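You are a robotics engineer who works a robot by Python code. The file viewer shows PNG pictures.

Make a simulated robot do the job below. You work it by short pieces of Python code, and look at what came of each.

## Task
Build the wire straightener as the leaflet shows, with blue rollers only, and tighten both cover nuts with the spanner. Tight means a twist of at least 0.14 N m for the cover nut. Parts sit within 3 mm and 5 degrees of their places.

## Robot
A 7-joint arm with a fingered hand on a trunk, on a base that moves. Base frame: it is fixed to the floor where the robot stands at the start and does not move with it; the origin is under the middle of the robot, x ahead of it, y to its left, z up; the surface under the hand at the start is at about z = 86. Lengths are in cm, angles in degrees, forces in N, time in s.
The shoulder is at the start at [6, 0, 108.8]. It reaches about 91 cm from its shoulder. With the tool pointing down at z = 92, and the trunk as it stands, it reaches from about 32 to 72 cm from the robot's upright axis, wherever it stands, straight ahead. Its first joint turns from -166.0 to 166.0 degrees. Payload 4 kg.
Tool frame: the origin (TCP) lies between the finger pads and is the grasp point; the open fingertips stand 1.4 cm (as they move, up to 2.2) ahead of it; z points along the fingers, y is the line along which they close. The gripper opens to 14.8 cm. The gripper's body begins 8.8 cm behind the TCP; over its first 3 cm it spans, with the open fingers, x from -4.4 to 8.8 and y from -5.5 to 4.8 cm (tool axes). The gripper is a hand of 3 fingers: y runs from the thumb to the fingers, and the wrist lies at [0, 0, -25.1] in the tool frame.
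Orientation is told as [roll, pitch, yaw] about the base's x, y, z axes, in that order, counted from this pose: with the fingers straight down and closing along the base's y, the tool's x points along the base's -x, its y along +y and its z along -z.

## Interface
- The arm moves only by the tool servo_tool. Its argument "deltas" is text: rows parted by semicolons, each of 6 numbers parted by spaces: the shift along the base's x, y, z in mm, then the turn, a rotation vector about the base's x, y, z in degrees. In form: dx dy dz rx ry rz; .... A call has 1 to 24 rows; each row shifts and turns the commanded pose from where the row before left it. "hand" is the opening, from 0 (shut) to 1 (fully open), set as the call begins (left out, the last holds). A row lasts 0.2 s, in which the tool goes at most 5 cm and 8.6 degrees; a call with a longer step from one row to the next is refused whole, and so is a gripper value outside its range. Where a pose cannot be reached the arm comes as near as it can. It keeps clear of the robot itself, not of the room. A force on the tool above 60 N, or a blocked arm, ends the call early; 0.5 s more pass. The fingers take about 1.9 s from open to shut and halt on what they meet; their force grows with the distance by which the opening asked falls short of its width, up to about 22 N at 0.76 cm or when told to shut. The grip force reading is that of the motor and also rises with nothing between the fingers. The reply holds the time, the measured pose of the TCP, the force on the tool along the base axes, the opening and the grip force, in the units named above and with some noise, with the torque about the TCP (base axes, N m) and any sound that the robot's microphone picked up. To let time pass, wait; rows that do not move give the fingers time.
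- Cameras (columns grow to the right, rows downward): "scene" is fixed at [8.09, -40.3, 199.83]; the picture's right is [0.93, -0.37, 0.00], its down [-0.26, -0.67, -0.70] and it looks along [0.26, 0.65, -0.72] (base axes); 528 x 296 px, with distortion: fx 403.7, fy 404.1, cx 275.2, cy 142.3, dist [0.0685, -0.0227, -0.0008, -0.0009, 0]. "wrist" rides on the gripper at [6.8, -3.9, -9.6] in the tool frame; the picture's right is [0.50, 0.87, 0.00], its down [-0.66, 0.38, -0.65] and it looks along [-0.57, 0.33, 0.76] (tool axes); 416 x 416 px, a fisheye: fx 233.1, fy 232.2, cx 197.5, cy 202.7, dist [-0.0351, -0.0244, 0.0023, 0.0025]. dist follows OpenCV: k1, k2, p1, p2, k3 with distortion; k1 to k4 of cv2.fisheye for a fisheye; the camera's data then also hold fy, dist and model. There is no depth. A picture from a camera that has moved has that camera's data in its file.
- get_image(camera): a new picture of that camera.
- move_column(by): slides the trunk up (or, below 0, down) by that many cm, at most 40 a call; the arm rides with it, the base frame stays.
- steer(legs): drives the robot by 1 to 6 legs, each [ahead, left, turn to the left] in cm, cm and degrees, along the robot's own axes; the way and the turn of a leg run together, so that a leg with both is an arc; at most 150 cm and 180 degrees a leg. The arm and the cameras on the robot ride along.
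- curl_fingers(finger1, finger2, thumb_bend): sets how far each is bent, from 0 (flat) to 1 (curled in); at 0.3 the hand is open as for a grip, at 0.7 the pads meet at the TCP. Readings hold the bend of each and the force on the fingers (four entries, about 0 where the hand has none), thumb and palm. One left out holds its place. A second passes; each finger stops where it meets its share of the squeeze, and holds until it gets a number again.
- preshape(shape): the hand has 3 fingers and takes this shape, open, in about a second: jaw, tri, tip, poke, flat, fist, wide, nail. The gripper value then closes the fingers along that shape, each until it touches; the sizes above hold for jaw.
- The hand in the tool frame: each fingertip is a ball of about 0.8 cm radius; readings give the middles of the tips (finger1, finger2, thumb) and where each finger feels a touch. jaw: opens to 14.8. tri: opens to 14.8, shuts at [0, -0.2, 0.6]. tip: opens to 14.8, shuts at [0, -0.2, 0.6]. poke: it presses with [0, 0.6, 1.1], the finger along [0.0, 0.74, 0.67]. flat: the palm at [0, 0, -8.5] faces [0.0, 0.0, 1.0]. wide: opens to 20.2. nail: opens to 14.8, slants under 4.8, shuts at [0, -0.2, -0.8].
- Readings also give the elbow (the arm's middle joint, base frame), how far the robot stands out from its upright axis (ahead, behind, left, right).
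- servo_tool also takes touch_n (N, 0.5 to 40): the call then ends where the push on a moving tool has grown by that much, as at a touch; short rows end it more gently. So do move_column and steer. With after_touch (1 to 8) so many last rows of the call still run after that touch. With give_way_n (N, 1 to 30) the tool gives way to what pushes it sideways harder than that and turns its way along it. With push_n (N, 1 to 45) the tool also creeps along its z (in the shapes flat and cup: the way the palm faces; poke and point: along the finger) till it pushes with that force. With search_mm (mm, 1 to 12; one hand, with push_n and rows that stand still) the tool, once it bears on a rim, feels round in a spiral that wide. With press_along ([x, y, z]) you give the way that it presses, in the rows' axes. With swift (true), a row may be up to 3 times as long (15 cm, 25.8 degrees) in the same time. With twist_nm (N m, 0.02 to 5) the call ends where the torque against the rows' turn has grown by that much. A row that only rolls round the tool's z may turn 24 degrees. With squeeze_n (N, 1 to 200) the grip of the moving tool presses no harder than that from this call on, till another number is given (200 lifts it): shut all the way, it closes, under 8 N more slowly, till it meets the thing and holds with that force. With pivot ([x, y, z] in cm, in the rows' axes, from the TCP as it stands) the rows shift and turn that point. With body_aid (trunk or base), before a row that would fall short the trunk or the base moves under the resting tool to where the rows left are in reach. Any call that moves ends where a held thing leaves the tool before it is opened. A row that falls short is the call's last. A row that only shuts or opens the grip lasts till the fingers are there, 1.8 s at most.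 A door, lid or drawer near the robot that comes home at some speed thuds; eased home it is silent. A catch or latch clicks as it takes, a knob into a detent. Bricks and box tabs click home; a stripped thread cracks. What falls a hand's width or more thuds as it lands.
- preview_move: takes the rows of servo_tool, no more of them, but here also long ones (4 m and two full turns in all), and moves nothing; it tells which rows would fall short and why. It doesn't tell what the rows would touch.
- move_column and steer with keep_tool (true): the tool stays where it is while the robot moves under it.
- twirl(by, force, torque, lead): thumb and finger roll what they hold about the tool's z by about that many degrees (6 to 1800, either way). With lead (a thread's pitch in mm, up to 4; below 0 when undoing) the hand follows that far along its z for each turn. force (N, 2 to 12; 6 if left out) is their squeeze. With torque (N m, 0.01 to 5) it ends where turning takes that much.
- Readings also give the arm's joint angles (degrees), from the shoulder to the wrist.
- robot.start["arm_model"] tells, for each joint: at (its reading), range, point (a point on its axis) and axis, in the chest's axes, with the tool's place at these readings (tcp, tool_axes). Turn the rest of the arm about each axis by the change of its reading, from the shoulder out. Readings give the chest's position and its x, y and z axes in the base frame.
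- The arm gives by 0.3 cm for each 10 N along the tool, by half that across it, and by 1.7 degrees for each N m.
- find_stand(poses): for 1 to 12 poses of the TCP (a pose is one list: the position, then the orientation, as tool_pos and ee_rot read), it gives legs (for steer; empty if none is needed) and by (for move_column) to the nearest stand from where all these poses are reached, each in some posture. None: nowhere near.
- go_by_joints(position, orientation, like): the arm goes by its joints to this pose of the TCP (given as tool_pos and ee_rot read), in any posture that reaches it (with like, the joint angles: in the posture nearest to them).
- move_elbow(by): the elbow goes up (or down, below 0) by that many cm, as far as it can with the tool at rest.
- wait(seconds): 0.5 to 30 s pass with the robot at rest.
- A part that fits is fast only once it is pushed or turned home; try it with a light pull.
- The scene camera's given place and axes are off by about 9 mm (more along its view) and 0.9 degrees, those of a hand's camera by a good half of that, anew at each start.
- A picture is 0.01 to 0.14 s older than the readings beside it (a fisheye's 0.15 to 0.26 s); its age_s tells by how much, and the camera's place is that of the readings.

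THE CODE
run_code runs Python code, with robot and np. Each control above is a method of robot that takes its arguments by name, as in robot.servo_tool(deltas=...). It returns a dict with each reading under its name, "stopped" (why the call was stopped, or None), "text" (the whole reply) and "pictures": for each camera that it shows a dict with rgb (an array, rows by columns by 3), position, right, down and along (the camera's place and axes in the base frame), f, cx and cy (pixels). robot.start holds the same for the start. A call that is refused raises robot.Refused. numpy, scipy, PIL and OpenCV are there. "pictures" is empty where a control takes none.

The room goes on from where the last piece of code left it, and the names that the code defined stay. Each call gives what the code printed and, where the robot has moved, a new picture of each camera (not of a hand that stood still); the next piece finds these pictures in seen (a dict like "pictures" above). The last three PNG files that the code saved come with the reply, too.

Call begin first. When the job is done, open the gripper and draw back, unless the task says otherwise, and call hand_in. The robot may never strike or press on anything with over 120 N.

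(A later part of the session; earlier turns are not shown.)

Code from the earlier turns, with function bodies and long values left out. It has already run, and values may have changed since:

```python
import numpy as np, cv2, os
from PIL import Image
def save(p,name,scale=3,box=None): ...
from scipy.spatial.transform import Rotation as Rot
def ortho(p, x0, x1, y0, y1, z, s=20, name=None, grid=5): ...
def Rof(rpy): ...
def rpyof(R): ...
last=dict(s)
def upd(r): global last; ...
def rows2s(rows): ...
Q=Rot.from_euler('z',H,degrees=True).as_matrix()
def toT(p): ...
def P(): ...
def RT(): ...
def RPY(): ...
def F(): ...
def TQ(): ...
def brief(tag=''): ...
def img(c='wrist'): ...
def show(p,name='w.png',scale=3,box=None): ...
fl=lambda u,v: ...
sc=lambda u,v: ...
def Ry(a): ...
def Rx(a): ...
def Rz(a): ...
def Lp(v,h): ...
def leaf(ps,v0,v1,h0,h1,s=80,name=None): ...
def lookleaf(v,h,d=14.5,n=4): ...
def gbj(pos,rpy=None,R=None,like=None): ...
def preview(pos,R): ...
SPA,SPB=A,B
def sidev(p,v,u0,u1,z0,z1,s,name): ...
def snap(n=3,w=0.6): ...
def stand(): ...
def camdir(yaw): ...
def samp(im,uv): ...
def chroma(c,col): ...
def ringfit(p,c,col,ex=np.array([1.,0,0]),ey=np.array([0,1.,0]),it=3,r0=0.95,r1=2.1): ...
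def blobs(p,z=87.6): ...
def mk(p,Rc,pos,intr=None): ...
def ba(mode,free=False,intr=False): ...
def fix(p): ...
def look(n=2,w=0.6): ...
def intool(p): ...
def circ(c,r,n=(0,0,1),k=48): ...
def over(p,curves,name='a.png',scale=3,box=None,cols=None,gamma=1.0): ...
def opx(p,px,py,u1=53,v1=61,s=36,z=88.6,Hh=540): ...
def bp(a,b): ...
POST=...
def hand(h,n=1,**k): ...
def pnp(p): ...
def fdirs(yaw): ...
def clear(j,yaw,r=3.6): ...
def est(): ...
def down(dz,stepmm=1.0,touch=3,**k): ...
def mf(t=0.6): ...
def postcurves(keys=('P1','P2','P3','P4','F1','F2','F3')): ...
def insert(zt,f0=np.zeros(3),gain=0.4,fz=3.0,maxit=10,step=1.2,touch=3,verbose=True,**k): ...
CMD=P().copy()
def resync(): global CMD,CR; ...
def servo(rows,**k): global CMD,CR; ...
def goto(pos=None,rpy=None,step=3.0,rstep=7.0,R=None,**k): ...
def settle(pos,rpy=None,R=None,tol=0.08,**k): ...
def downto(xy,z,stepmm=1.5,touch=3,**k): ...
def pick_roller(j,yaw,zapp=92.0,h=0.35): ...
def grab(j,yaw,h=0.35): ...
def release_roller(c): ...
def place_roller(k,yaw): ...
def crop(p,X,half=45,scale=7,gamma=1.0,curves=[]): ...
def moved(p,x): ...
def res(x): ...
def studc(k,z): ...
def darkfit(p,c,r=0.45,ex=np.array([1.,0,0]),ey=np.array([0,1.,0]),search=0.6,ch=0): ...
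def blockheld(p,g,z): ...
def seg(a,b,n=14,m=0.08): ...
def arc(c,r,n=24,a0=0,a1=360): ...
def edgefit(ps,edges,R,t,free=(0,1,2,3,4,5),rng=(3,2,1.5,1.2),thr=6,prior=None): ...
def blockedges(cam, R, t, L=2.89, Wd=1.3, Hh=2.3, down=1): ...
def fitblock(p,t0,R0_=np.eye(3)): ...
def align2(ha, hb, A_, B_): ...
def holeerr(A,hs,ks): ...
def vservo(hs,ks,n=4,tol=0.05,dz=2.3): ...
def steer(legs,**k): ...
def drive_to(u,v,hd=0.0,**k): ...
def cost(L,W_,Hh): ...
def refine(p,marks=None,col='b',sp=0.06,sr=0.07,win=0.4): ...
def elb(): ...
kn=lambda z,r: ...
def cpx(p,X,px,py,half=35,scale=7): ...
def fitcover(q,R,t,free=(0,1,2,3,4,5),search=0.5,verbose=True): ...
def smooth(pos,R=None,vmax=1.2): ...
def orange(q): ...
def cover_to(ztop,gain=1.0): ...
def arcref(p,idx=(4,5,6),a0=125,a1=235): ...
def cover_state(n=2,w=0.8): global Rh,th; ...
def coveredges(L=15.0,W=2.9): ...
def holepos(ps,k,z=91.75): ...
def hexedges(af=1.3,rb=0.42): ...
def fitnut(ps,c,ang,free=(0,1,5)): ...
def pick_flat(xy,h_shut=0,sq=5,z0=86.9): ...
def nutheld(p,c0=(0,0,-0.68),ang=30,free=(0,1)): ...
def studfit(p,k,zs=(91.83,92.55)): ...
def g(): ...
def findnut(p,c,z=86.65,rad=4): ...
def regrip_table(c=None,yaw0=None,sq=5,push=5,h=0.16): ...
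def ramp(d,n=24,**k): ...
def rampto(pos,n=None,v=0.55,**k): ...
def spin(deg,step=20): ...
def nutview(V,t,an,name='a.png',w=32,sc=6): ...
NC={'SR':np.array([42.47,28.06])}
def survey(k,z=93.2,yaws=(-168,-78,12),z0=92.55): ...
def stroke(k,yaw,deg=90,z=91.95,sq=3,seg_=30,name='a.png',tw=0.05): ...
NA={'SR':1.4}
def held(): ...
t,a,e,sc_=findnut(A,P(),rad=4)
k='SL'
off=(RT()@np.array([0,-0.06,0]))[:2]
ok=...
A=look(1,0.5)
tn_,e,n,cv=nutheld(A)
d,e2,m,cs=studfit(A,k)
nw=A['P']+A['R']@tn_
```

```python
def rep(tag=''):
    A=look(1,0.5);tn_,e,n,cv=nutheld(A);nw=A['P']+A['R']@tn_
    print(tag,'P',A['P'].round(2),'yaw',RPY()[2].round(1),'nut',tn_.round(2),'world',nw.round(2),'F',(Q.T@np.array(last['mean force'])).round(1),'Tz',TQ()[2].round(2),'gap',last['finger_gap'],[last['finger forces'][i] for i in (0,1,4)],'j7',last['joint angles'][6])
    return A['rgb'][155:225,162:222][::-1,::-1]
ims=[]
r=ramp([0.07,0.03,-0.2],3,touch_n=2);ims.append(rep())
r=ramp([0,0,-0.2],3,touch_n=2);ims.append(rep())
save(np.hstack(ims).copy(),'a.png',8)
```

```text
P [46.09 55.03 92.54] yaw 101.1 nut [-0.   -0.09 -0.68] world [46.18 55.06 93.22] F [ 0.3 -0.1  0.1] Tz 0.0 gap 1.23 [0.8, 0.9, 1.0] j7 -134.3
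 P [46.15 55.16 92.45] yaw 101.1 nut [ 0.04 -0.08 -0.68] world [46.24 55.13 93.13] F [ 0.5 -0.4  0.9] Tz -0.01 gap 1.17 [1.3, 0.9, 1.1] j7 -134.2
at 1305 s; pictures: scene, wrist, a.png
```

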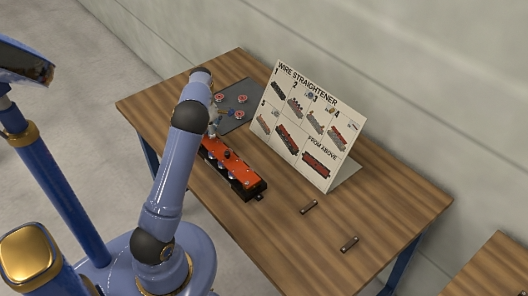

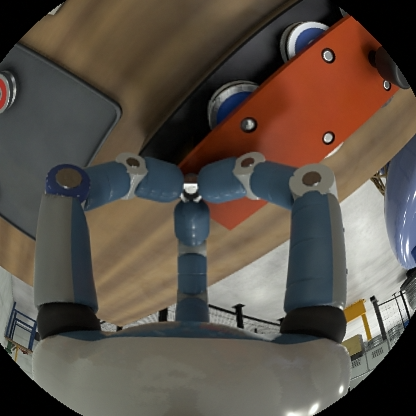

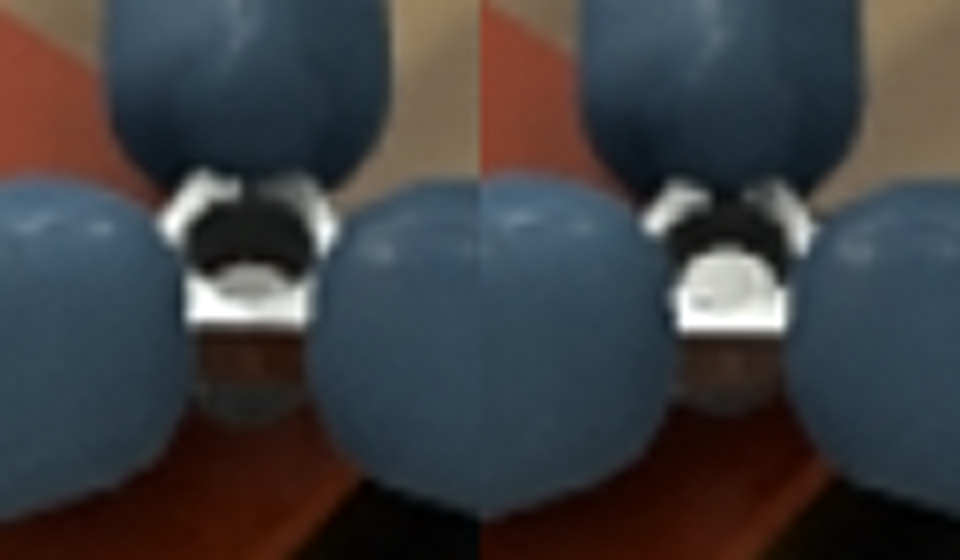

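```python
ims=[]
for i in range(3):
    dxy=(np.array([46.21,55.07])-P()[:2])*0.5
    r=servo([[dxy[0]*10/17,dxy[1]*10/17,-0.04,0,0,-5.6]]*17,squeeze_n=2.8,twist_nm=0.12);ims.append(rep(str(r['stopped'])))
    if r['stopped']:break
save(np.hstack(ims).copy(),'a.png',8)
```

```text
None P [46.16 55.09 92.38] yaw 6.0 nut [ 0.01  0.02 -0.68] world [46.15 55.11 93.06] F [0.8 0.1 2.1] Tz -0.02 gap 1.17 [1.4, 2.5, 2.2] j7 -48.4
None P [46.17 55.07 92.47] yaw -89.4 nut [-0.05 -0.05 -0.68] world [46.12 55.02 93.15] F [3.5 0.4 1.4] Tz -0.02 gap 1.09 [2.9, 2.7, 0.3] j7 38.5
None P [46.1  55.09 92.43] yaw 175.5 nut [ 0.01 -0.07 -0.68] world [46.12 55.16 93.11] F [2.4 0.7 3.2] Tz 0.01 gap 1.1 [3.3, 1.0, 1.6] j7 123.7
at 1318 s; pictures: scene, wrist, a.png
```

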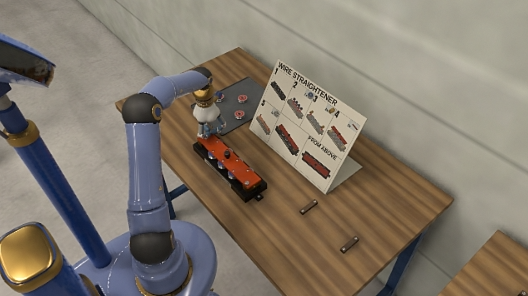

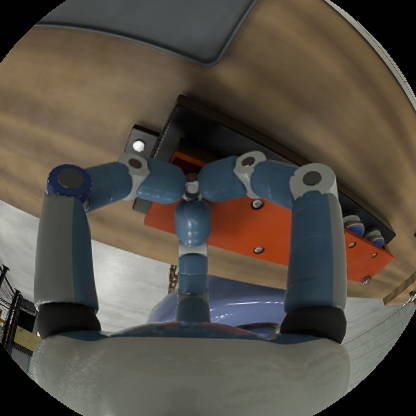

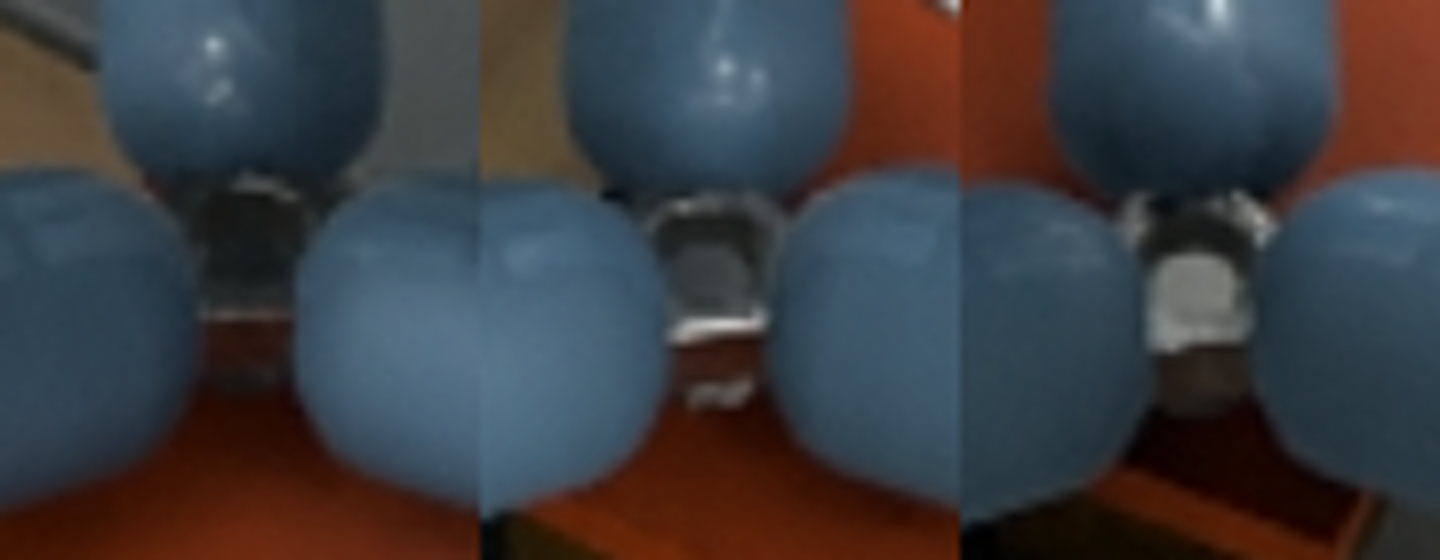

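```python
NC['SL']=np.array([46.23,55.08])
resync();hand(0.2,3);g()
V,b=survey('SL',z=93.5,yaws=(175,-95,-5),z0=93.0)
```

```text
t 1319.9 z 92.23 gap 2.88 gf 0.0 ff [0.1, 0.0, 0.1] touch z [] tips z [-0.79, -0.75, -0.77] None
[46.22 55.09 92.98] 50.9 0.36 113
[46.21 55.1  92.99] 21.1 0.28 119
[46.21 55.09 92.97] 28.1 0.26 129
[46.22 55.08 92.96] 33.3 0.34 141
[46.23 55.08 92.97] 36.9 0.32 140
[46.24 55.08 92.98] 37.6 0.25 128
at 1329 s; pictures: scene, wrist, a.png
```

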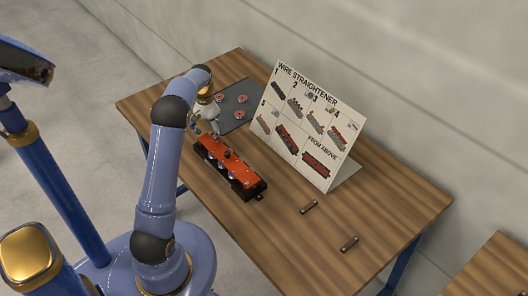

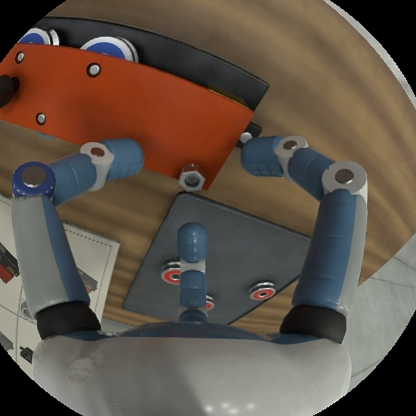

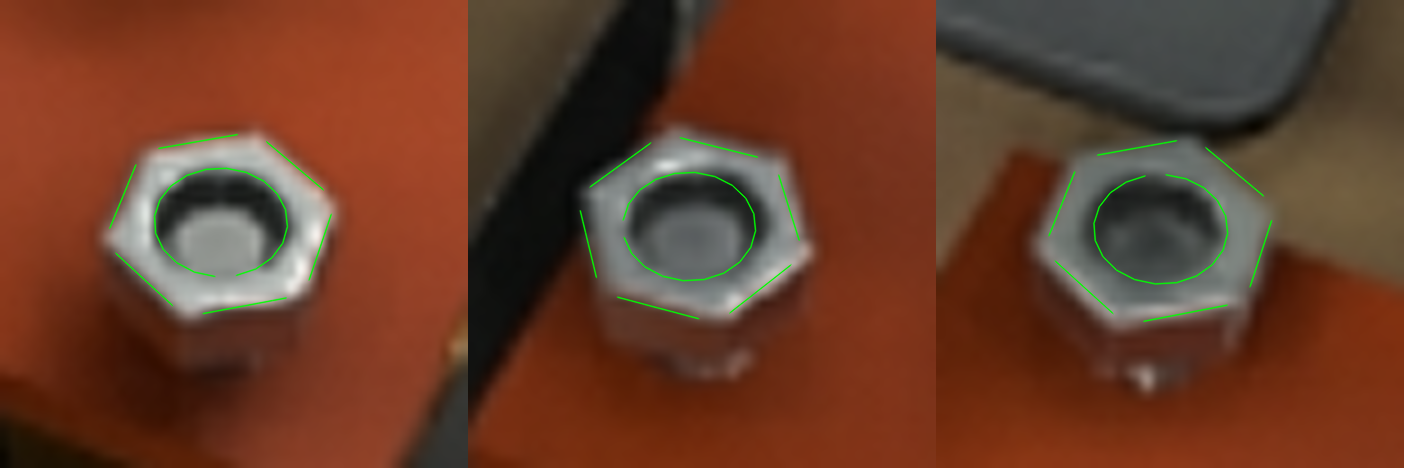

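```python
goto([*NC['SL'],93.4],[0,0,7],hand=0.18);hand(0.18,2)
r=downto(NC['SL'],92.2,2,3);brief()
r=upd(robot.twirl(by=720,force=3,torque=0.04,lead=1.25));print(r['text'][-60:],r['stopped']);resync();brief()
A=look(1);ims=[A['rgb'][155:225,162:222][::-1,::-1]]
goto([*NC['SL'],92.3],[0,0,RPY()[2]],step=0.2);goto([*NC['SL'],92.12],step=0.1)
r=upd(robot.twirl(by=720,force=3,torque=0.04,lead=1.25));print(r['text'][-60:],r['stopped']);resync();brief()
A=look(1);ims.append(A['rgb'][155:225,162:222][::-1,::-1]);save(np.hstack(ims).copy(),'b.png',8)
y=RPY()[2]
V,b=survey('SL',yaws=(y,y+90,y+180),z0=92.5)
```

```text
t 1332.1 P [46.3  55.05 92.19] rpy [-0.4  0.2  7. ] F [ 0.5  0.5 -0.3] T [ 0.   -0.02  0.  ] gap 2.63 gf 0.1 stop None
.0002], [0.0, 0.0002, 1.0]]
fingers rolled: 720.0
strokes: 5 None
 t 1372.2 P [46.2  55.07 92.14] rpy [   0.2   -0.4 -173.2] F [-1.   0.2  0.8] T [0.03 0.02 0.01] gap 1.64 gf 0.1 stop None
.0002], [0.0, 0.0002, 1.0]]
fingers rolled: 720.0
strokes: 5 None
 t 1420.9 P [46.26 55.06 91.76] rpy [  -0.3   -0.5 -173.5] F [-0.2 -0.5 -0.1] T [ 0.01  0.04 -0.01] gap 1.66 gf 0.0 stop None
code99:3: RuntimeWarning: invalid value encountered in scalar divide
  n=int(np.ceil(abs(deg)/step));return servo([[0,0,0,0,0,deg/n]]*n)
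Traceback (most recent call last):
  File "code103", line 7, in survey
    spin(d,15);goto([*NC[k],z],[0,0,y]);V.append(look(2))
    ~~~~^^^^^^
  File "code99", line 3, in spin
    n=int(np.ceil(abs(deg)/step));return servo([[0,0,0,0,0,deg/n]]*n)
                                         ~~~~~^^^^^^^^^^^^^^^^^^^^^^^
  File "code43", line 9, in servo
    r=_servo(rows,**k);a=np.array(rows,float);d=a[:,:3].sum(0)/10
  File "code6", line 20, in servo
    return upd(robot.servo_tool(deltas=rows2s(rr),**k))
               ~~~~~~~~~~~~~~~~^^^^^^^^^^^^^^^^^^^^^^^
Refused: deltas must be text of numbers, spaces and semicolons
at 1424 s; pictures: scene, wrist, b.png
```

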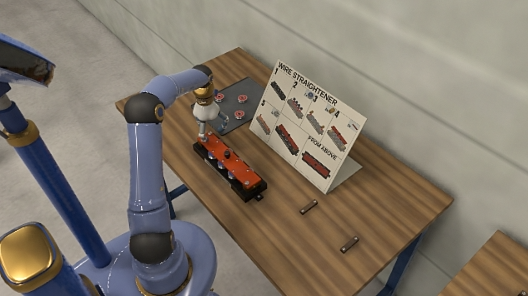

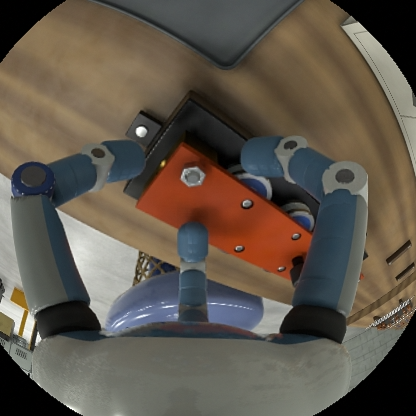

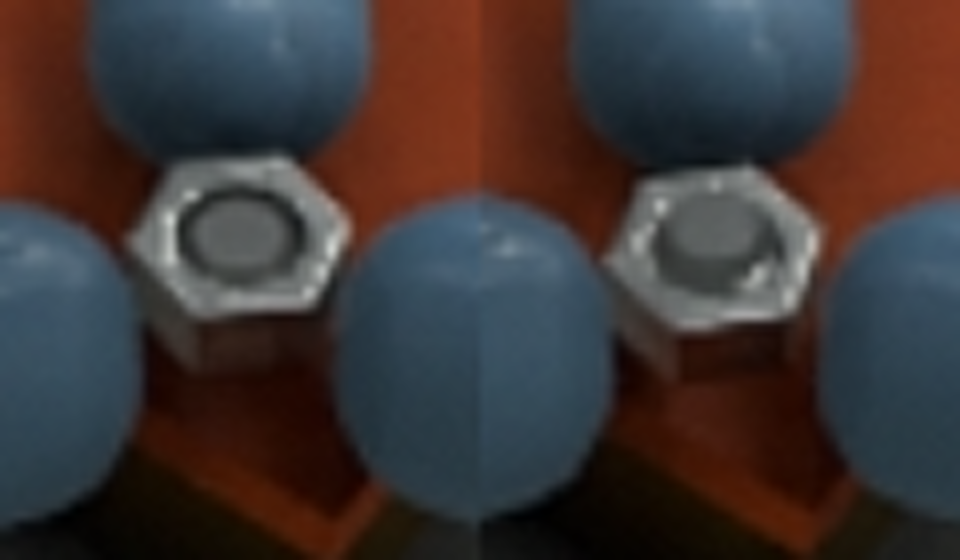

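```python
def spin(deg,step=20):
    n=max(1,int(np.ceil(abs(deg)/step)));return servo([[0,0,0,0,0,deg/n]]*n)
V,b=survey('SL',yaws=(-173,-83,7),z0=92.5);a0=b[1]%60
def nutang(k,name='c.png'):
    goto([*NC[k],93.2],step=0.5);hand(0.4,1);A=look(2)
    fs=[fitnut([A],np.r_[NC[k],92.46],a,free=(0,1,5)) for a in range(0,60,10)];f=min(fs,key=lambda f:f[2]/f[3]**2);nutview([A],f[0],f[1],name,26,9);return f[1]%60
stroke('SL',a0+30,120,seg_=20,name='b.png',z=91.92)
a1=nutang('SL');print('before',a0,'after',a1)
```

```text
[46.13 55.07 92.48] 48.1 0.26 120
[46.15 55.07 92.52] 2.7 0.23 91
[46.17 55.04 92.52] 20.0 0.32 98
[46.16 55.06 92.49] 37.5 0.28 96
[46.13 55.08 92.48] 47.6 0.24 119
[46.13 55.07 92.47] 47.4 0.25 122
  t 1438.2 z 91.92 gap 0.97 gf 2.7 ff [1.9, 2.0, 1.9] touch z [-0.45, -0.48, -0.55] tips z [-0.77, -0.94, -0.86] None
57.8 [46.29 55.01 91.95] T [ 0.003  0.009 -0.01 ] gap 0.97 [2.2, 2.1, 2.5] None
37.6 [46.29 55.01 91.93] T [-0.028  0.009 -0.01 ] gap 0.98 [2.5, 2.4, 3.4] None
17.8 [46.3  55.02 91.93] T [-0.047  0.016  0.   ] gap 0.98 [2.3, 2.4, 3.9] None
-2.3 [46.31 55.   91.94] T [ 0.035  0.01  -0.03 ] gap 0.97 [2.1, 2.2, 2.7] None
-22.4 [46.19 55.14 92.04] T [-0.003 -0.009  0.05 ] gap 0.94 [2.2, 2.7, 3.2] None
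-42.3 [46.15 55.14 92.03] T [-0.035  0.022  0.04 ] gap 1.01 [1.2, 2.2, 2.6] None
before 47.57844348897627 after 54.39779512822381
at 1454 s; pictures: scene, wrist, a.png, b.png, c.png
```

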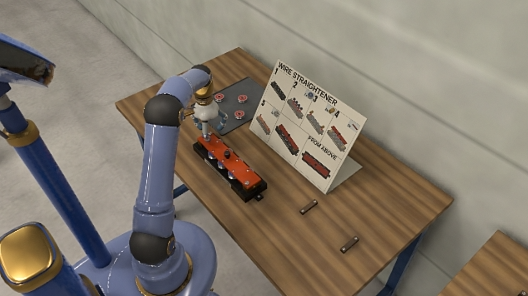

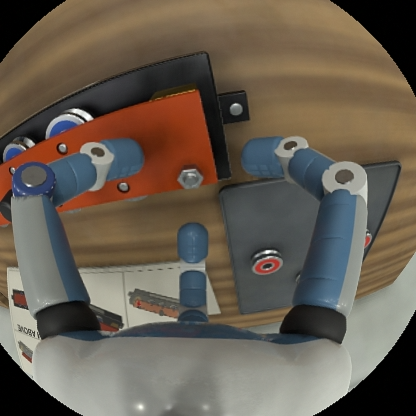

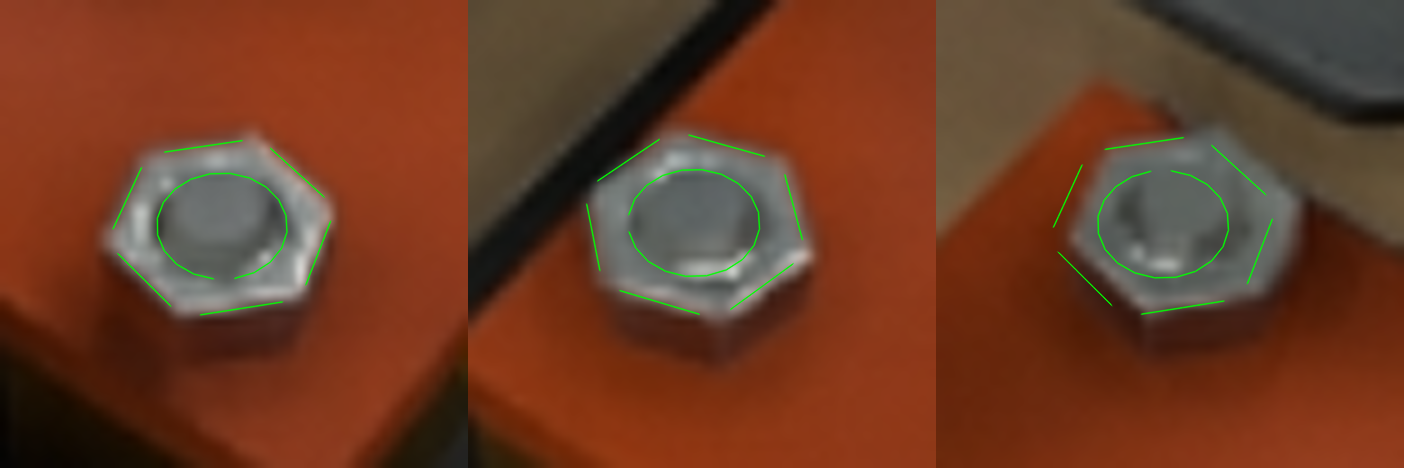

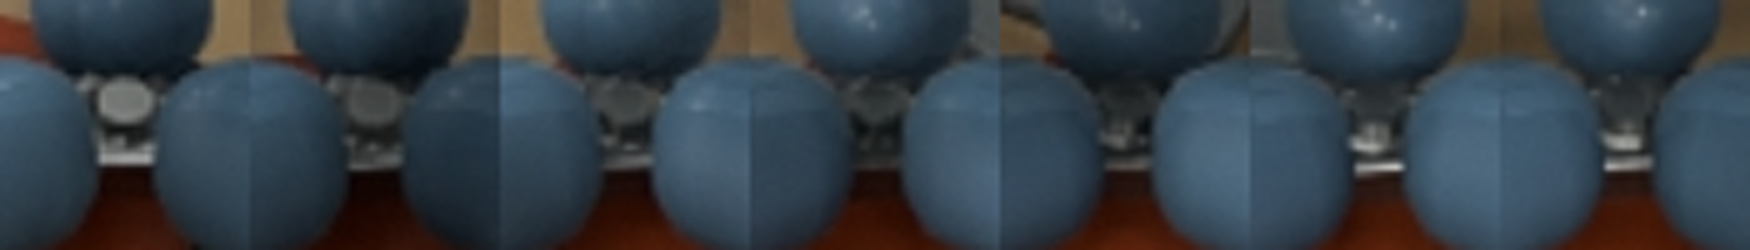

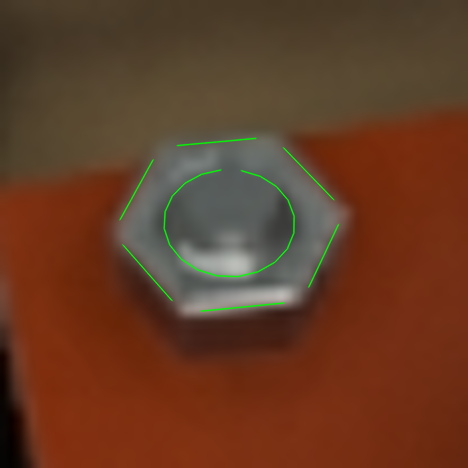

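```python
a0=a1
stroke('SL',a0-30,80,seg_=10,name='b.png',z=91.92)
a1=nutang('SL');print('before',a0,'after',a1)
```

```text
t 1460.0 z 91.87 gap 0.98 gf 2.8 ff [1.9, 2.2, 2.0] touch z [-0.47, -0.45, -0.53] tips z [-0.81, -0.86, -0.72] None
14.6 [46.14 55.04 91.98] T [-0.006 -0.019  0.02 ] gap 0.98 [1.9, 2.3, 2.7] None
4.7 [46.14 55.03 91.96] T [ 0.007 -0.044  0.03 ] gap 1.01 [1.9, 3.9, 3.1] None
-5.4 [46.15 55.05 91.95] T [ 0.028 -0.009  0.04 ] gap 1.06 [2.6, 3.5, 3.2] None
-15.4 [46.15 55.02 92.05] T [-0.006 -0.019  0.   ] gap 1.08 [3.1, 4.0, 3.7] None
-25.5 [46.17 55.02 92.06] T [0.013 0.006 0.07 ] gap 1.09 [3.4, 4.0, 4.0] None
-35.6 [46.18 55.04 92.07] T [ 0.003 -0.022  0.02 ] gap 1.09 [2.8, 3.5, 3.1] None
-45.4 [46.17 55.15 92.04] T [0.019 0.025 0.01 ] gap 0.99 [2.6, 3.0, 4.3] None
-55.3 [46.17 55.17 92.07] T [0.016 0.016 0.06 ] gap 0.99 [2.7, 3.3, 3.9] None
before 54.39779512822381 after 36.844403129047784
at 1475 s; pictures: scene, wrist, c.png
```

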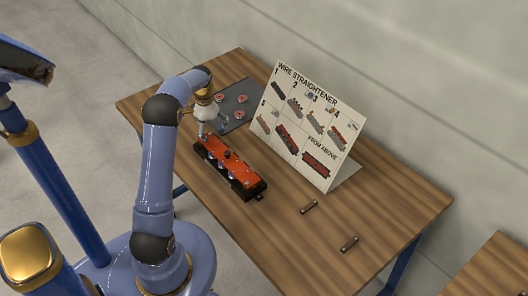

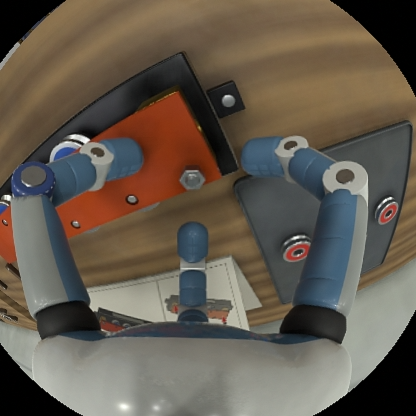

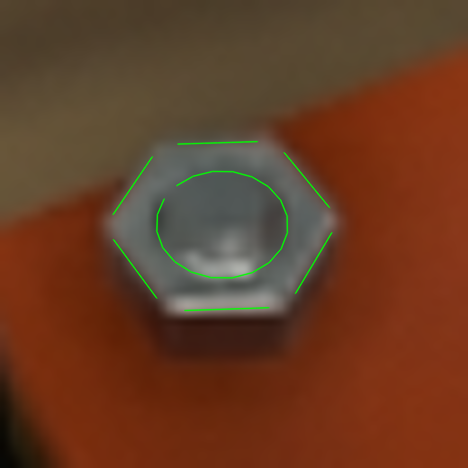

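```python
NA['SL']=36.8
goto([*NC['SL'],100],step=2)
am=robot.start['arm_model'];print(am)
for nm,p in (('a.png',SPA),('b.png',SPB)):
    print(p['P'].round(1),rpyof(p['R']).round(1));show(p,nm,2)
S=img('scene');save(S['rgb'],'c.png',3)
```

```text
{'at': [-9.23, -10.78, 0.43, 112.55, 0.08, 78.24, -80.36], 'range': [[-164.0, 164.0], [-84.0, 118.0], [-147.0, 147.0], [2.0, 147.0], [-164.0, 164.0], [-115.0, 115.0], [-172.0, 172.0]], 'point': [[6.0, -0.01, -16.17], [6.0, -0.01, 0.02], [4.14, -0.31, 9.94], [3.32, -0.42, 33.77], [14.04, 1.41, 35.23], [35.27, 5.01, 30.75], [35.27, 5.01, 23.75]], 'axis': [[0.0, 0.0001, -1.0], [-0.1605, 0.987, 0.0001], [-0.1846, -0.0301, 0.9824], [-0.1677, 0.9858, -0.0013], [0.9652, 0.1639, -0.2039], [-0.1674, 0.9859, 0.0], [-0.0001, 0.0, -1.0]], 'slides': [False, False, False, False, False, False, False], 'tcp': [35.27, 5.01, 5.68], 'tool_axes': [[-1.0, 0.0, 0.0001], [0.0, 1.0, 0.0], [-0.0001, 0.0, -1.0]]}
[ 82.2  68.1 115.8] [  40.7   20.9 -112.3]
[ 81.3  59.4 123.4] [  35.5   23.5 -119.6]
at 1476 s; pictures: scene, wrist, a.png, b.png, c.png
```

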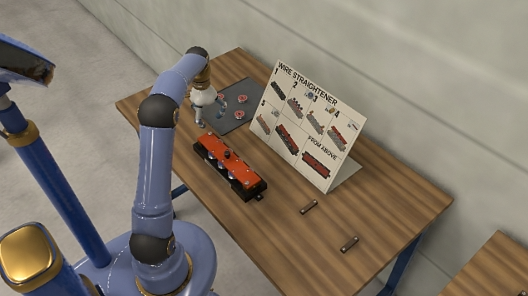

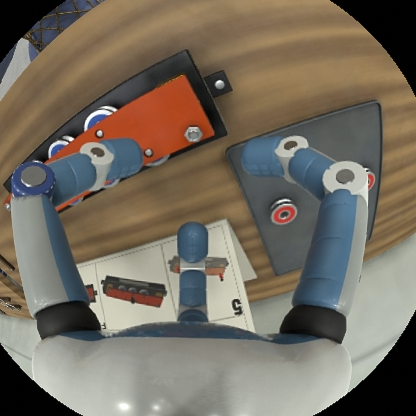

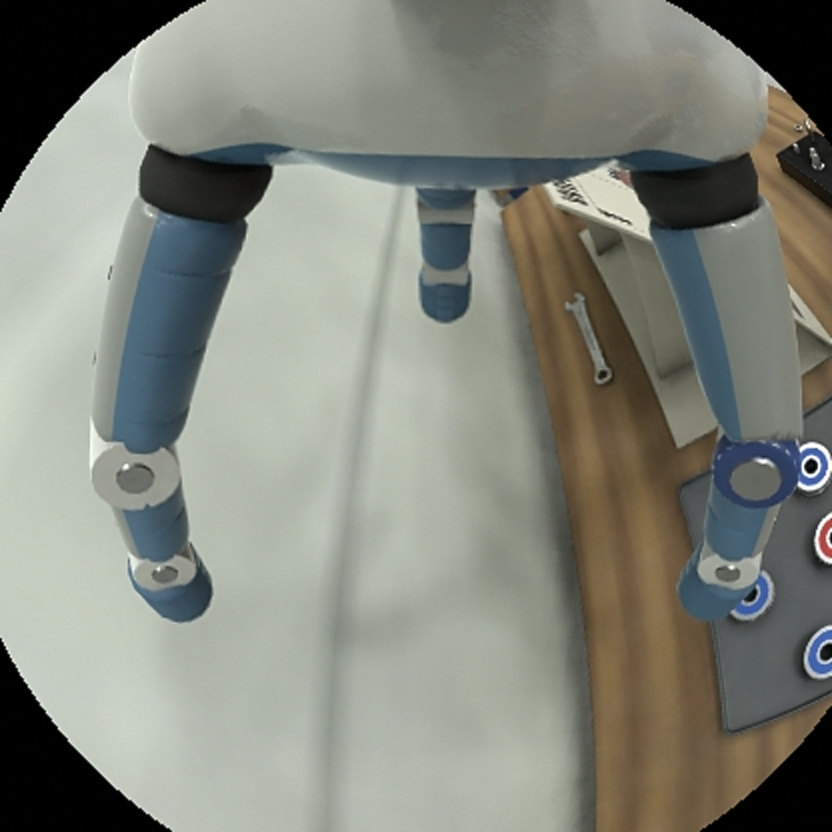

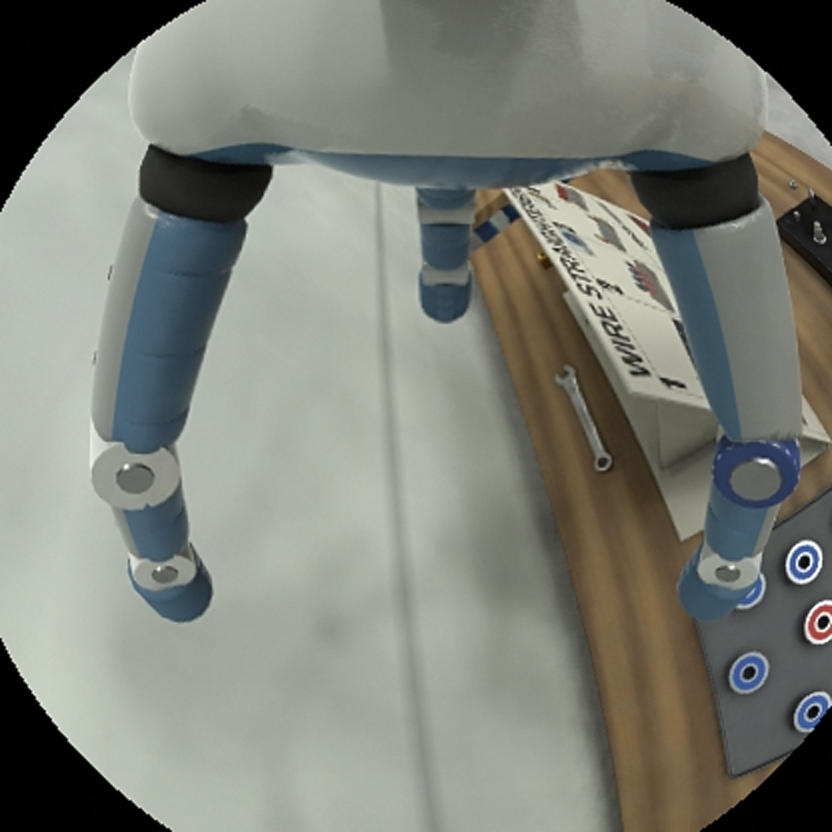

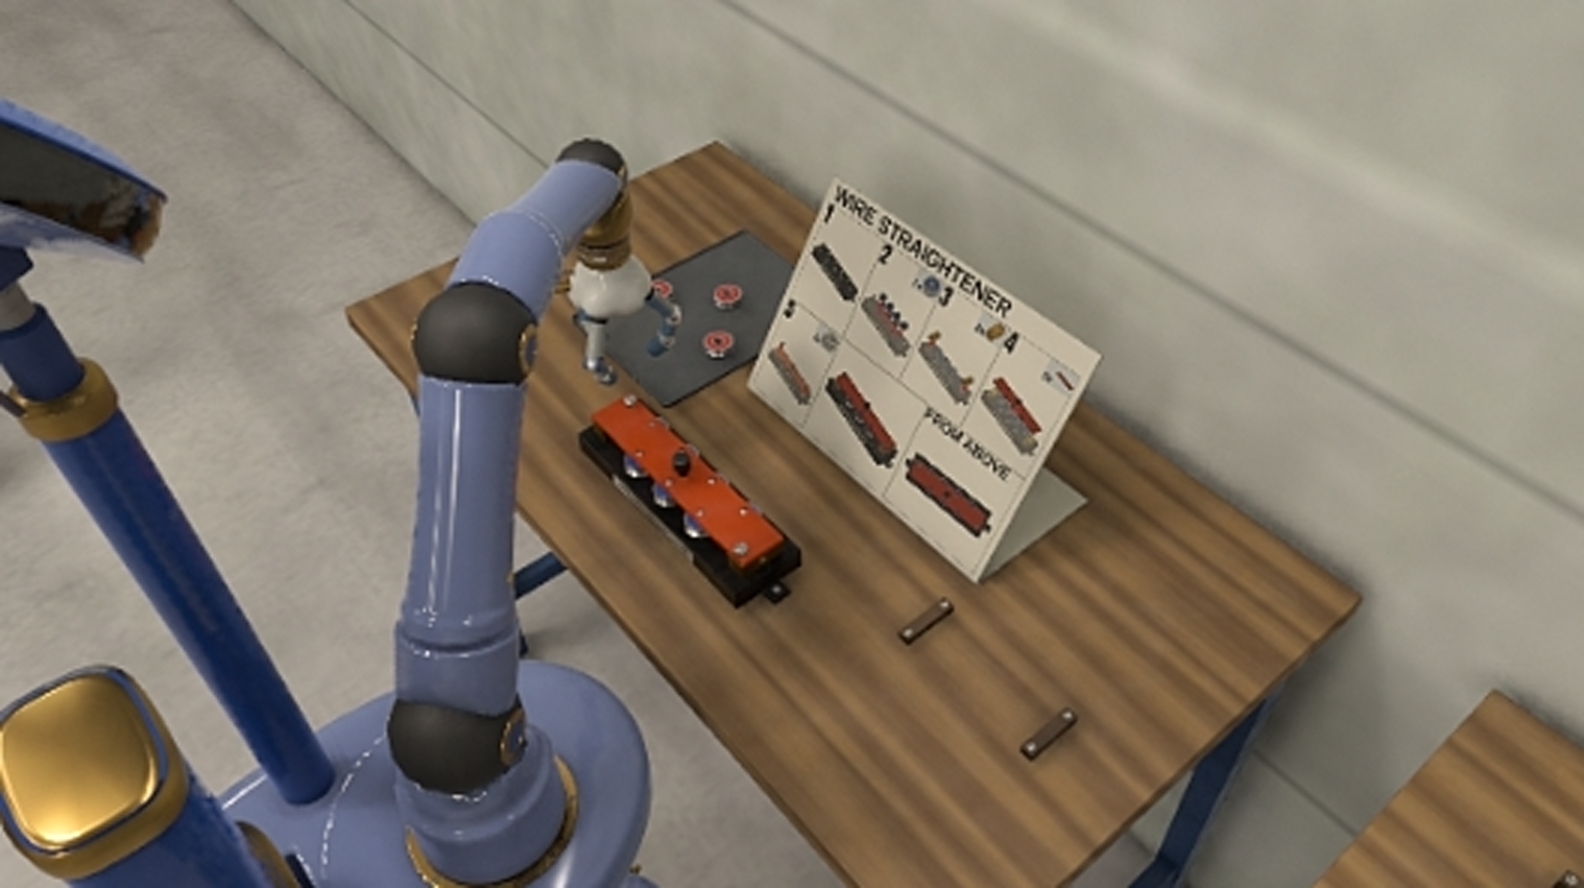

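```python
goto([46,48,106],[0,0,-30],step=3);brief()
ims=[]
for sh in ('poke','flat','fist'):
    r=upd(robot.preshape(shape=sh));upd(robot.wait(seconds=1));print(sh,last['bend'],last['fingertips']);A=img();ims.append(A['rgb'][::-1,::-1])
upd(robot.preshape(shape='tri'))
FT={}
for b_ in (0,0.1,0.2,0.3,0.45,0.6,0.7,0.8,0.9,1.0):
    r=upd(robot.curl_fingers(finger1=0.3,finger2=b_,thumb_bend=0.3));upd(robot.wait(seconds=0.6));print(b_,last['bend'],last['fingertips']);FT[b_]=last['fingertips']
    if b_ in (0,0.7,1.0): A=img();ims.append(A['rgb'][::-1,::-1])
Image.fromarray(np.vstack([np.hstack(ims[:3]),np.hstack(ims[3:])])).save('a.png');resync()
```

```text
 t 1477.7 P [ 45.94  47.97 105.98] rpy [ -0.1   0.2 -29.8] F [0.2 0.  0.6] T [-0.04  0.01  0.01] gap 5.91 gf 0.0 stop None
poke [0.78, 0.78, 0.91] [[1.65, 1.02, -3.22], [-1.66, 0.88, -3.2], [-0.04, -0.07, 0.53]]
flat [0.6, 0.61, 0.76] [[1.37, 1.28, 1.5], [-1.47, 0.84, 1.42], [-0.01, 3.44, -1.07]]
fist [0.86, 0.96, 1.0] [[-1.45, -1.02, -1.73], [1.41, -2.22, -3.71], [0.03, 3.4, -3.58]]
0 [0.3, 0.21, 0.3] [[7.13, 4.02, 0.55], [-8.07, 4.59, 0.04], [0.01, -8.21, 0.52]]
0.1 [0.3, 0.13, 0.16] [[7.13, 4.02, 0.55], [-8.83, 5.04, -0.46], [-0.04, -8.51, 0.45]]
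0.2 [0.3, 0.2, 0.22] [[7.13, 4.02, 0.55], [-8.2, 4.68, 0.04], [-0.05, -8.83, 0.24]]
0.3 [0.3, 0.28, 0.3] [[7.13, 4.02, 0.55], [-7.27, 4.26, 0.5], [-0.04, -8.42, 0.56]]
0.45 [0.3, 0.32, 0.3] [[7.13, 4.02, 0.55], [-6.87, 3.92, 0.75], [-0.04, -8.21, 0.57]]
0.6 [0.3, 0.4, 0.31] [[7.13, 4.02, 0.55], [-5.5, 3.1, 1.14], [0.08, -7.96, 0.71]]
0.7 [0.3, 0.48, 0.3] [[7.13, 4.02, 0.55], [-3.97, 2.32, 1.17], [0.0, -8.27, 0.55]]
0.8 [0.3, 0.58, 0.31] [[7.13, 4.02, 0.55], [-2.55, 1.42, 0.75], [0.05, -8.41, 0.46]]
0.9 [0.3, 0.7, 0.31] [[7.13, 4.02, 0.55], [-1.06, 0.58, 0.38], [0.06, -8.54, 0.55]]
1.0 [0.3, 0.78, 0.31] [[7.13, 4.02, 0.55], [0.17, -0.15, -0.64], [0.06, -8.54, 0.55]]
at 1504 s; pictures: scene, wrist, a.png
```

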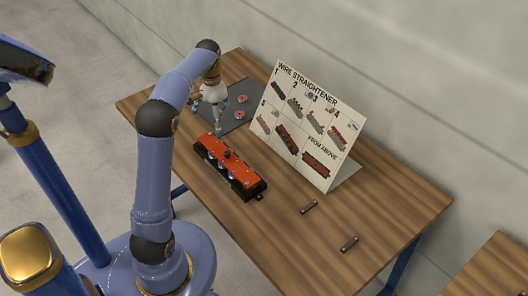

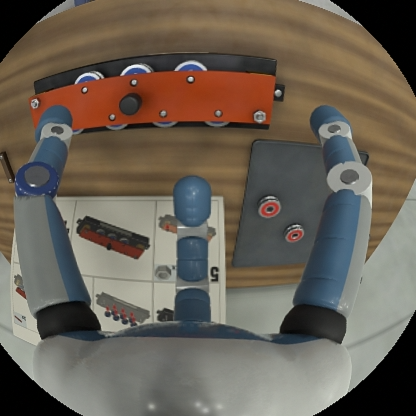

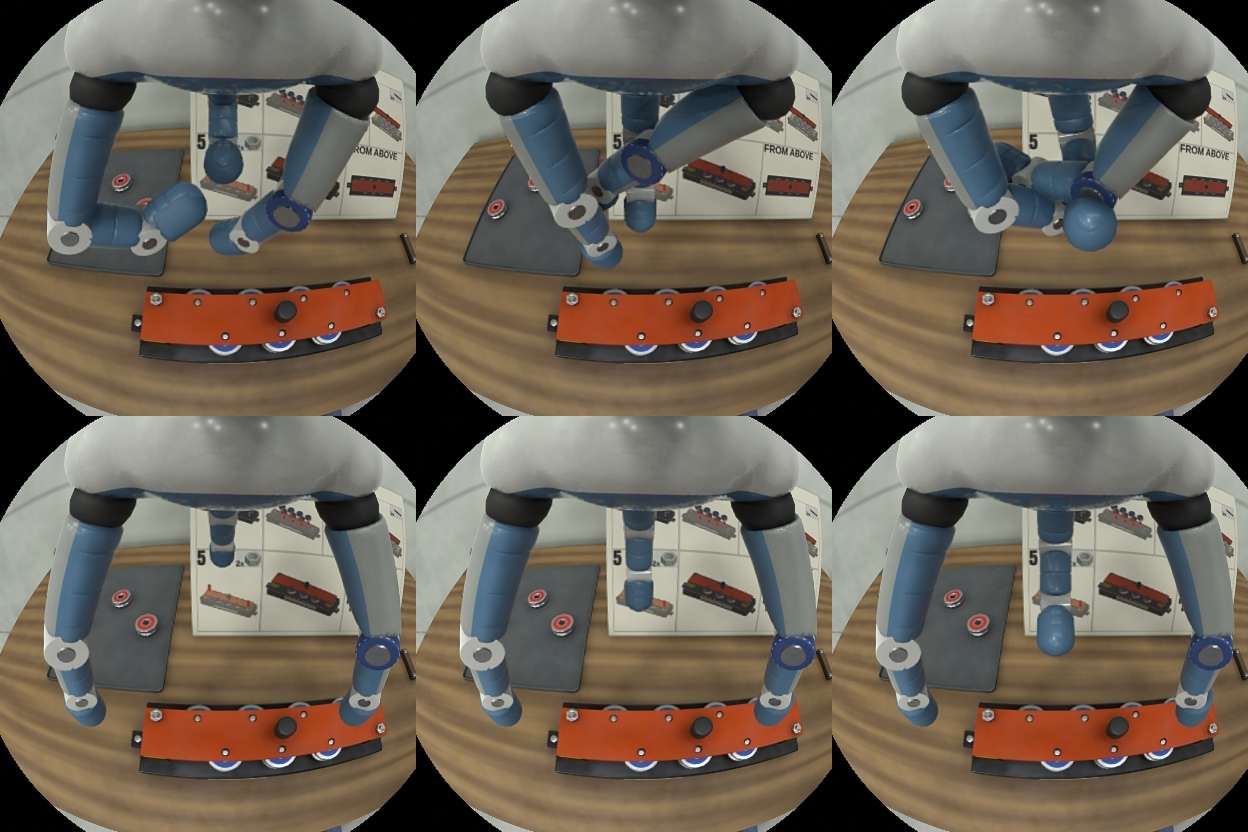

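```python
upd(robot.preshape(shape='flat'));upd(robot.wait(seconds=1.5));print(last['bend'],last['fingertips']);resync()
FLAT=np.array(last['fingertips']);A=look(2);show(A,'a.png',3)
AX=np.array(am['axis']);PT=np.array(am['point']);AT=np.array(am['at']);RNG=np.array(am['range'])
def fk(q,ch=None,hd=None):
    if ch is None: _,hd,ch=stand()
    R=np.eye(3);t_=np.zeros(3);pts=[]
    for i in range(7):
        pts.append(R@PT[i]+t_)
        Ri=Rot.from_rotvec(AX[i]/np.linalg.norm(AX[i])*(q[i]-AT[i]),degrees=True).as_matrix()
        t_=R@(PT[i]-Ri@PT[i])+t_;R=R@Ri
    tcp=R@np.array(am['tcp'])+t_;Rt=R@np.array(am['tool_axes']).T
    W=Rz(hd);return np.array(pts)@W.T+ch,W@tcp+ch,W@Rt
pts,tcp,Rt=fk(last['joint angles']);print(pts.round(1),tcp.round(2),P().round(2),rpyof(Rt).round(1),RPY().round(1),elb())
# obstacle point clouds
def tri_pts(a,b,c,s=0.7):
    a,b,c=map(np.array,(a,b,c));n=int(max(np.linalg.norm(b-a),np.linalg.norm(c-a))/s)+1
    return np.array([a+(b-a)*i/n+(c-a)*j/n for i in range(n+1) for j in range(n+1-i)])
def quad_pts(a,b,c,s=0.7):
    a,b,c=map(lambda x:np.array(x,float),(a,b,c));n=int(np.linalg.norm(b-a)/s)+1;m=int(np.linalg.norm(c-a)/s)+1
    return np.array([a+(b-a)*i/n+(c-a)*j/m for i in range(n+1) for j in range(m+1)])
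from scipy.spatial import cKDTree
OB=np.vstack([quad_pts([62.4,10.5,86],[77.4,10.5,112.4],[62.4,52.7,86]),quad_pts([62.4,10.5,86.3],[81,10.5,86.3],[62.4,52.7,86.3]),
  tri_pts([62.4,44.4,86],[80.5,44.4,86],[77,44.4,111.5]),tri_pts([62.4,20,86],[80.5,20,86],[77,20,111.5]),
  quad_pts([52,56.3,86.6],[82.5,56.3,86.6],[52,78.5,86.6]),quad_pts([39.6,25.5,92.7],[49,25.5,92.7],[39.6,57.6,92.7]),[[44.3,41.5,94.5]]]+
  [quad_pts([u-2,v-2,88.2],[u+2,v-2,88.2],[u-2,v+2,88.2]) for u,v in ((70.65,67.65),(63.6,74.65),(63.6,60.6))])
KD=cKDTree(OB)
def lin(a,b,r,n): return np.c_[np.linspace(a,b,n),np.full(n,r)]
dirs=[np.array([np.cos(a),np.sin(a),0]) for a in np.radians([30,150,270])]
def handsph(tips):
    S_=[lin([0,0,-25.1],[0,0,-14],4.0,6),[[0,0,-25.1,5.0]],[[6.8,-3.9,-10.6,2.4]],[[5.5,-3.2,-14,2.5]],[[4.5,-2.6,-17,2.2]]]
    for a in np.radians(np.arange(0,360,30)): S_.append([[3.1*np.cos(a),3.1*np.sin(a),-11.2,2.5]])
    for d_,tp in zip(dirs,tips):
        S_.append(lin(d_*3.9+[0,0,-8.5],d_*3.0+[0,0,-3],1.3,4))
    return np.vstack(S_)
HS=handsph(FLAT)
def clear(S_):
    c=S_[:,:3];r=S_[:,3]
    ont=(c[:,0]>25)
    return np.min(KD.query(c)[0]-r),np.min(94-c[:,0]-r),np.min((c[:,2]-86-r)[ont])
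def Rtilt(al,th,ro):
    h=np.array([np.cos(np.radians(al)),np.sin(np.radians(al)),0]);d=np.array([0,0,-1.]);s,c=np.sin(np.radians(th)),np.cos(np.radians(th))
    z=s*h+c*d;y=c*h-s*d;x=np.cross(y,z);return np.c_[x,y,z]@Rz(ro)
def elbows(S,W,sw):
    d=W-S;L=np.linalg.norm(d);e=d/L;a=(33.9**2-32.5**2+L*L)/(2*L);r=np.sqrt(max(33.9**2-a*a,0))
    up=np.array([0,0,1.])-e[2]*e;up/=np.linalg.norm(up);sd=np.cross(up,e)
    return [S+a*e+r*(np.cos(s)*up+np.sin(s)*sd) for s in np.radians(sw)],L
res=[]
for su,sv in ((19.3,66),(19.3,62)):
  for al in range(-90,-40,5):
    for th in range(35,66,5):
      for ro in (15,30,45):
        R=Rtilt(al,th,ro);tcp=np.array([86.14,39.68,86.9])-R@FLAT[1];W=tcp+R@[0,0,-25.1];S=np.array([su,sv,90.8])
        Es,L=elbows(S,W,(-30,0,30))
        if L>65: continue
        hs=np.c_[HS[:,:3]@R.T+tcp,HS[:,3]];ch=clear(hs);ca=min(clear(lin(E,W,4.7,14))[0] for E in Es)
        f=(W-Es[1])/32.5;j6=np.degrees(np.arccos(f@R[:,2]))
        dz=(R@FLAT[0]-R@FLAT[1])[2]
        res.append((min(ch[0],ch[1],ch[2]+1,ca),su,sv,al,th,ro,*np.round(ch,1),round(ca,1),round(L,1),round(j6),round(dz,2),W.round(1)))
res.sort(key=lambda x:-x[0])
for r_ in res[:15]: print([round(float(x),1) if np.ndim(x)==0 else x for x in r_])
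```

```text
[0.61, 0.6, 0.76] [[1.23, 1.2, 1.51], [-1.54, 0.78, 1.49], [0.0, 3.45, -1.09]]
[[  7.1  21.7  86.8]
 [  7.1  21.7 102.9]
 [ 10.   23.3 112.5]
 [ 19.6  29.  133.5]
 [ 28.5  35.2 135.2]
 [ 46.1  47.8 131. ]
 [ 46.   47.8 124. ]] [ 45.97  47.76 105.91] [ 45.95  47.98 105.96] [ -0.2   0.1 -30.1] [ -0.2   0.2 -30. ] [ 19.6  29.  133.7]
[0.7, 19.3, 66.0, -65.0, 50.0, 15.0, 0.7, 1.6, -0.0, 1.2, 61.4, 59.0, 0.8, array([ 79. ,  59.1, 103.7])]
[0.7, 19.3, 62.0, -65.0, 50.0, 15.0, 0.7, 1.6, -0.0, 0.7, 61.1, 62.0, 0.8, array([ 79. ,  59.1, 103.7])]
[0.7, 19.3, 66.0, -65.0, 55.0, 30.0, 0.7, 1.0, 0.1, 1.9, 60.6, 57.0, 1.4, array([ 78.5,  60.1, 102.2])]
[0.7, 19.3, 62.0, -65.0, 55.0, 30.0, 0.7, 1.0, 0.1, 1.4, 60.3, 60.0, 1.4, array([ 78.5,  60.1, 102.2])]
[0.6, 19.3, 66.0, -65.0, 55.0, 45.0, 0.6, 0.7, 0.9, 1.8, 60.7, 57.0, 1.8, array([ 78.6,  59.8, 102.6])]
[0.6, 19.3, 62.0, -65.0, 55.0, 45.0, 0.6, 0.7, 0.9, 1.2, 60.5, 60.0, 1.8, array([ 78.6,  59.8, 102.6])]
[0.6, 19.3, 66.0, -65.0, 50.0, 30.0, 0.6, 0.7, 0.6, 1.0, 61.7, 60.0, 1.3, array([ 79.1,  58.8, 104.1])]
[0.6, 19.3, 66.0, -65.0, 65.0, 45.0, 0.6, 1.3, 0.1, 3.3, 58.9, 56.0, 2.0, array([77.5, 62. , 98.6])]
[0.6, 19.3, 62.0, -65.0, 65.0, 45.0, 0.6, 1.3, 0.1, 2.7, 58.8, 59.0, 2.0, array([77.5, 62. , 98.6])]
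[0.6, 19.3, 66.0, -65.0, 60.0, 45.0, 0.6, 1.0, 0.5, 2.6, 59.7, 56.0, 1.9, array([ 78. ,  61. , 100.7])]
[0.6, 19.3, 62.0, -65.0, 60.0, 45.0, 0.6, 1.0, 0.5, 2.1, 59.5, 59.0, 1.9, array([ 78. ,  61. , 100.7])]
[0.6, 19.3, 66.0, -65.0, 60.0, 30.0, 0.6, 1.2, -0.3, 2.8, 59.6, 56.0, 1.5, array([ 78. ,  61.2, 100.3])]
[0.6, 19.3, 62.0, -65.0, 60.0, 30.0, 0.6, 1.2, -0.3, 2.3, 59.5, 59.0, 1.5, array([ 78. ,  61.2, 100.3])]
[0.5, 19.3, 66.0, -70.0, 55.0, 15.0, 1.4, 0.6, -0.5, 2.7, 62.1, 64.0, 0.9, array([ 80.2,  60.9, 101.9])]
[0.5, 19.3, 66.0, -65.0, 55.0, 15.0, 0.8, 1.8, -0.5, 2.1, 60.4, 57.0, 0.9, array([ 78.4,  60.3, 101.9])]
at 1507 s; pictures: scene, wrist, a.png
```

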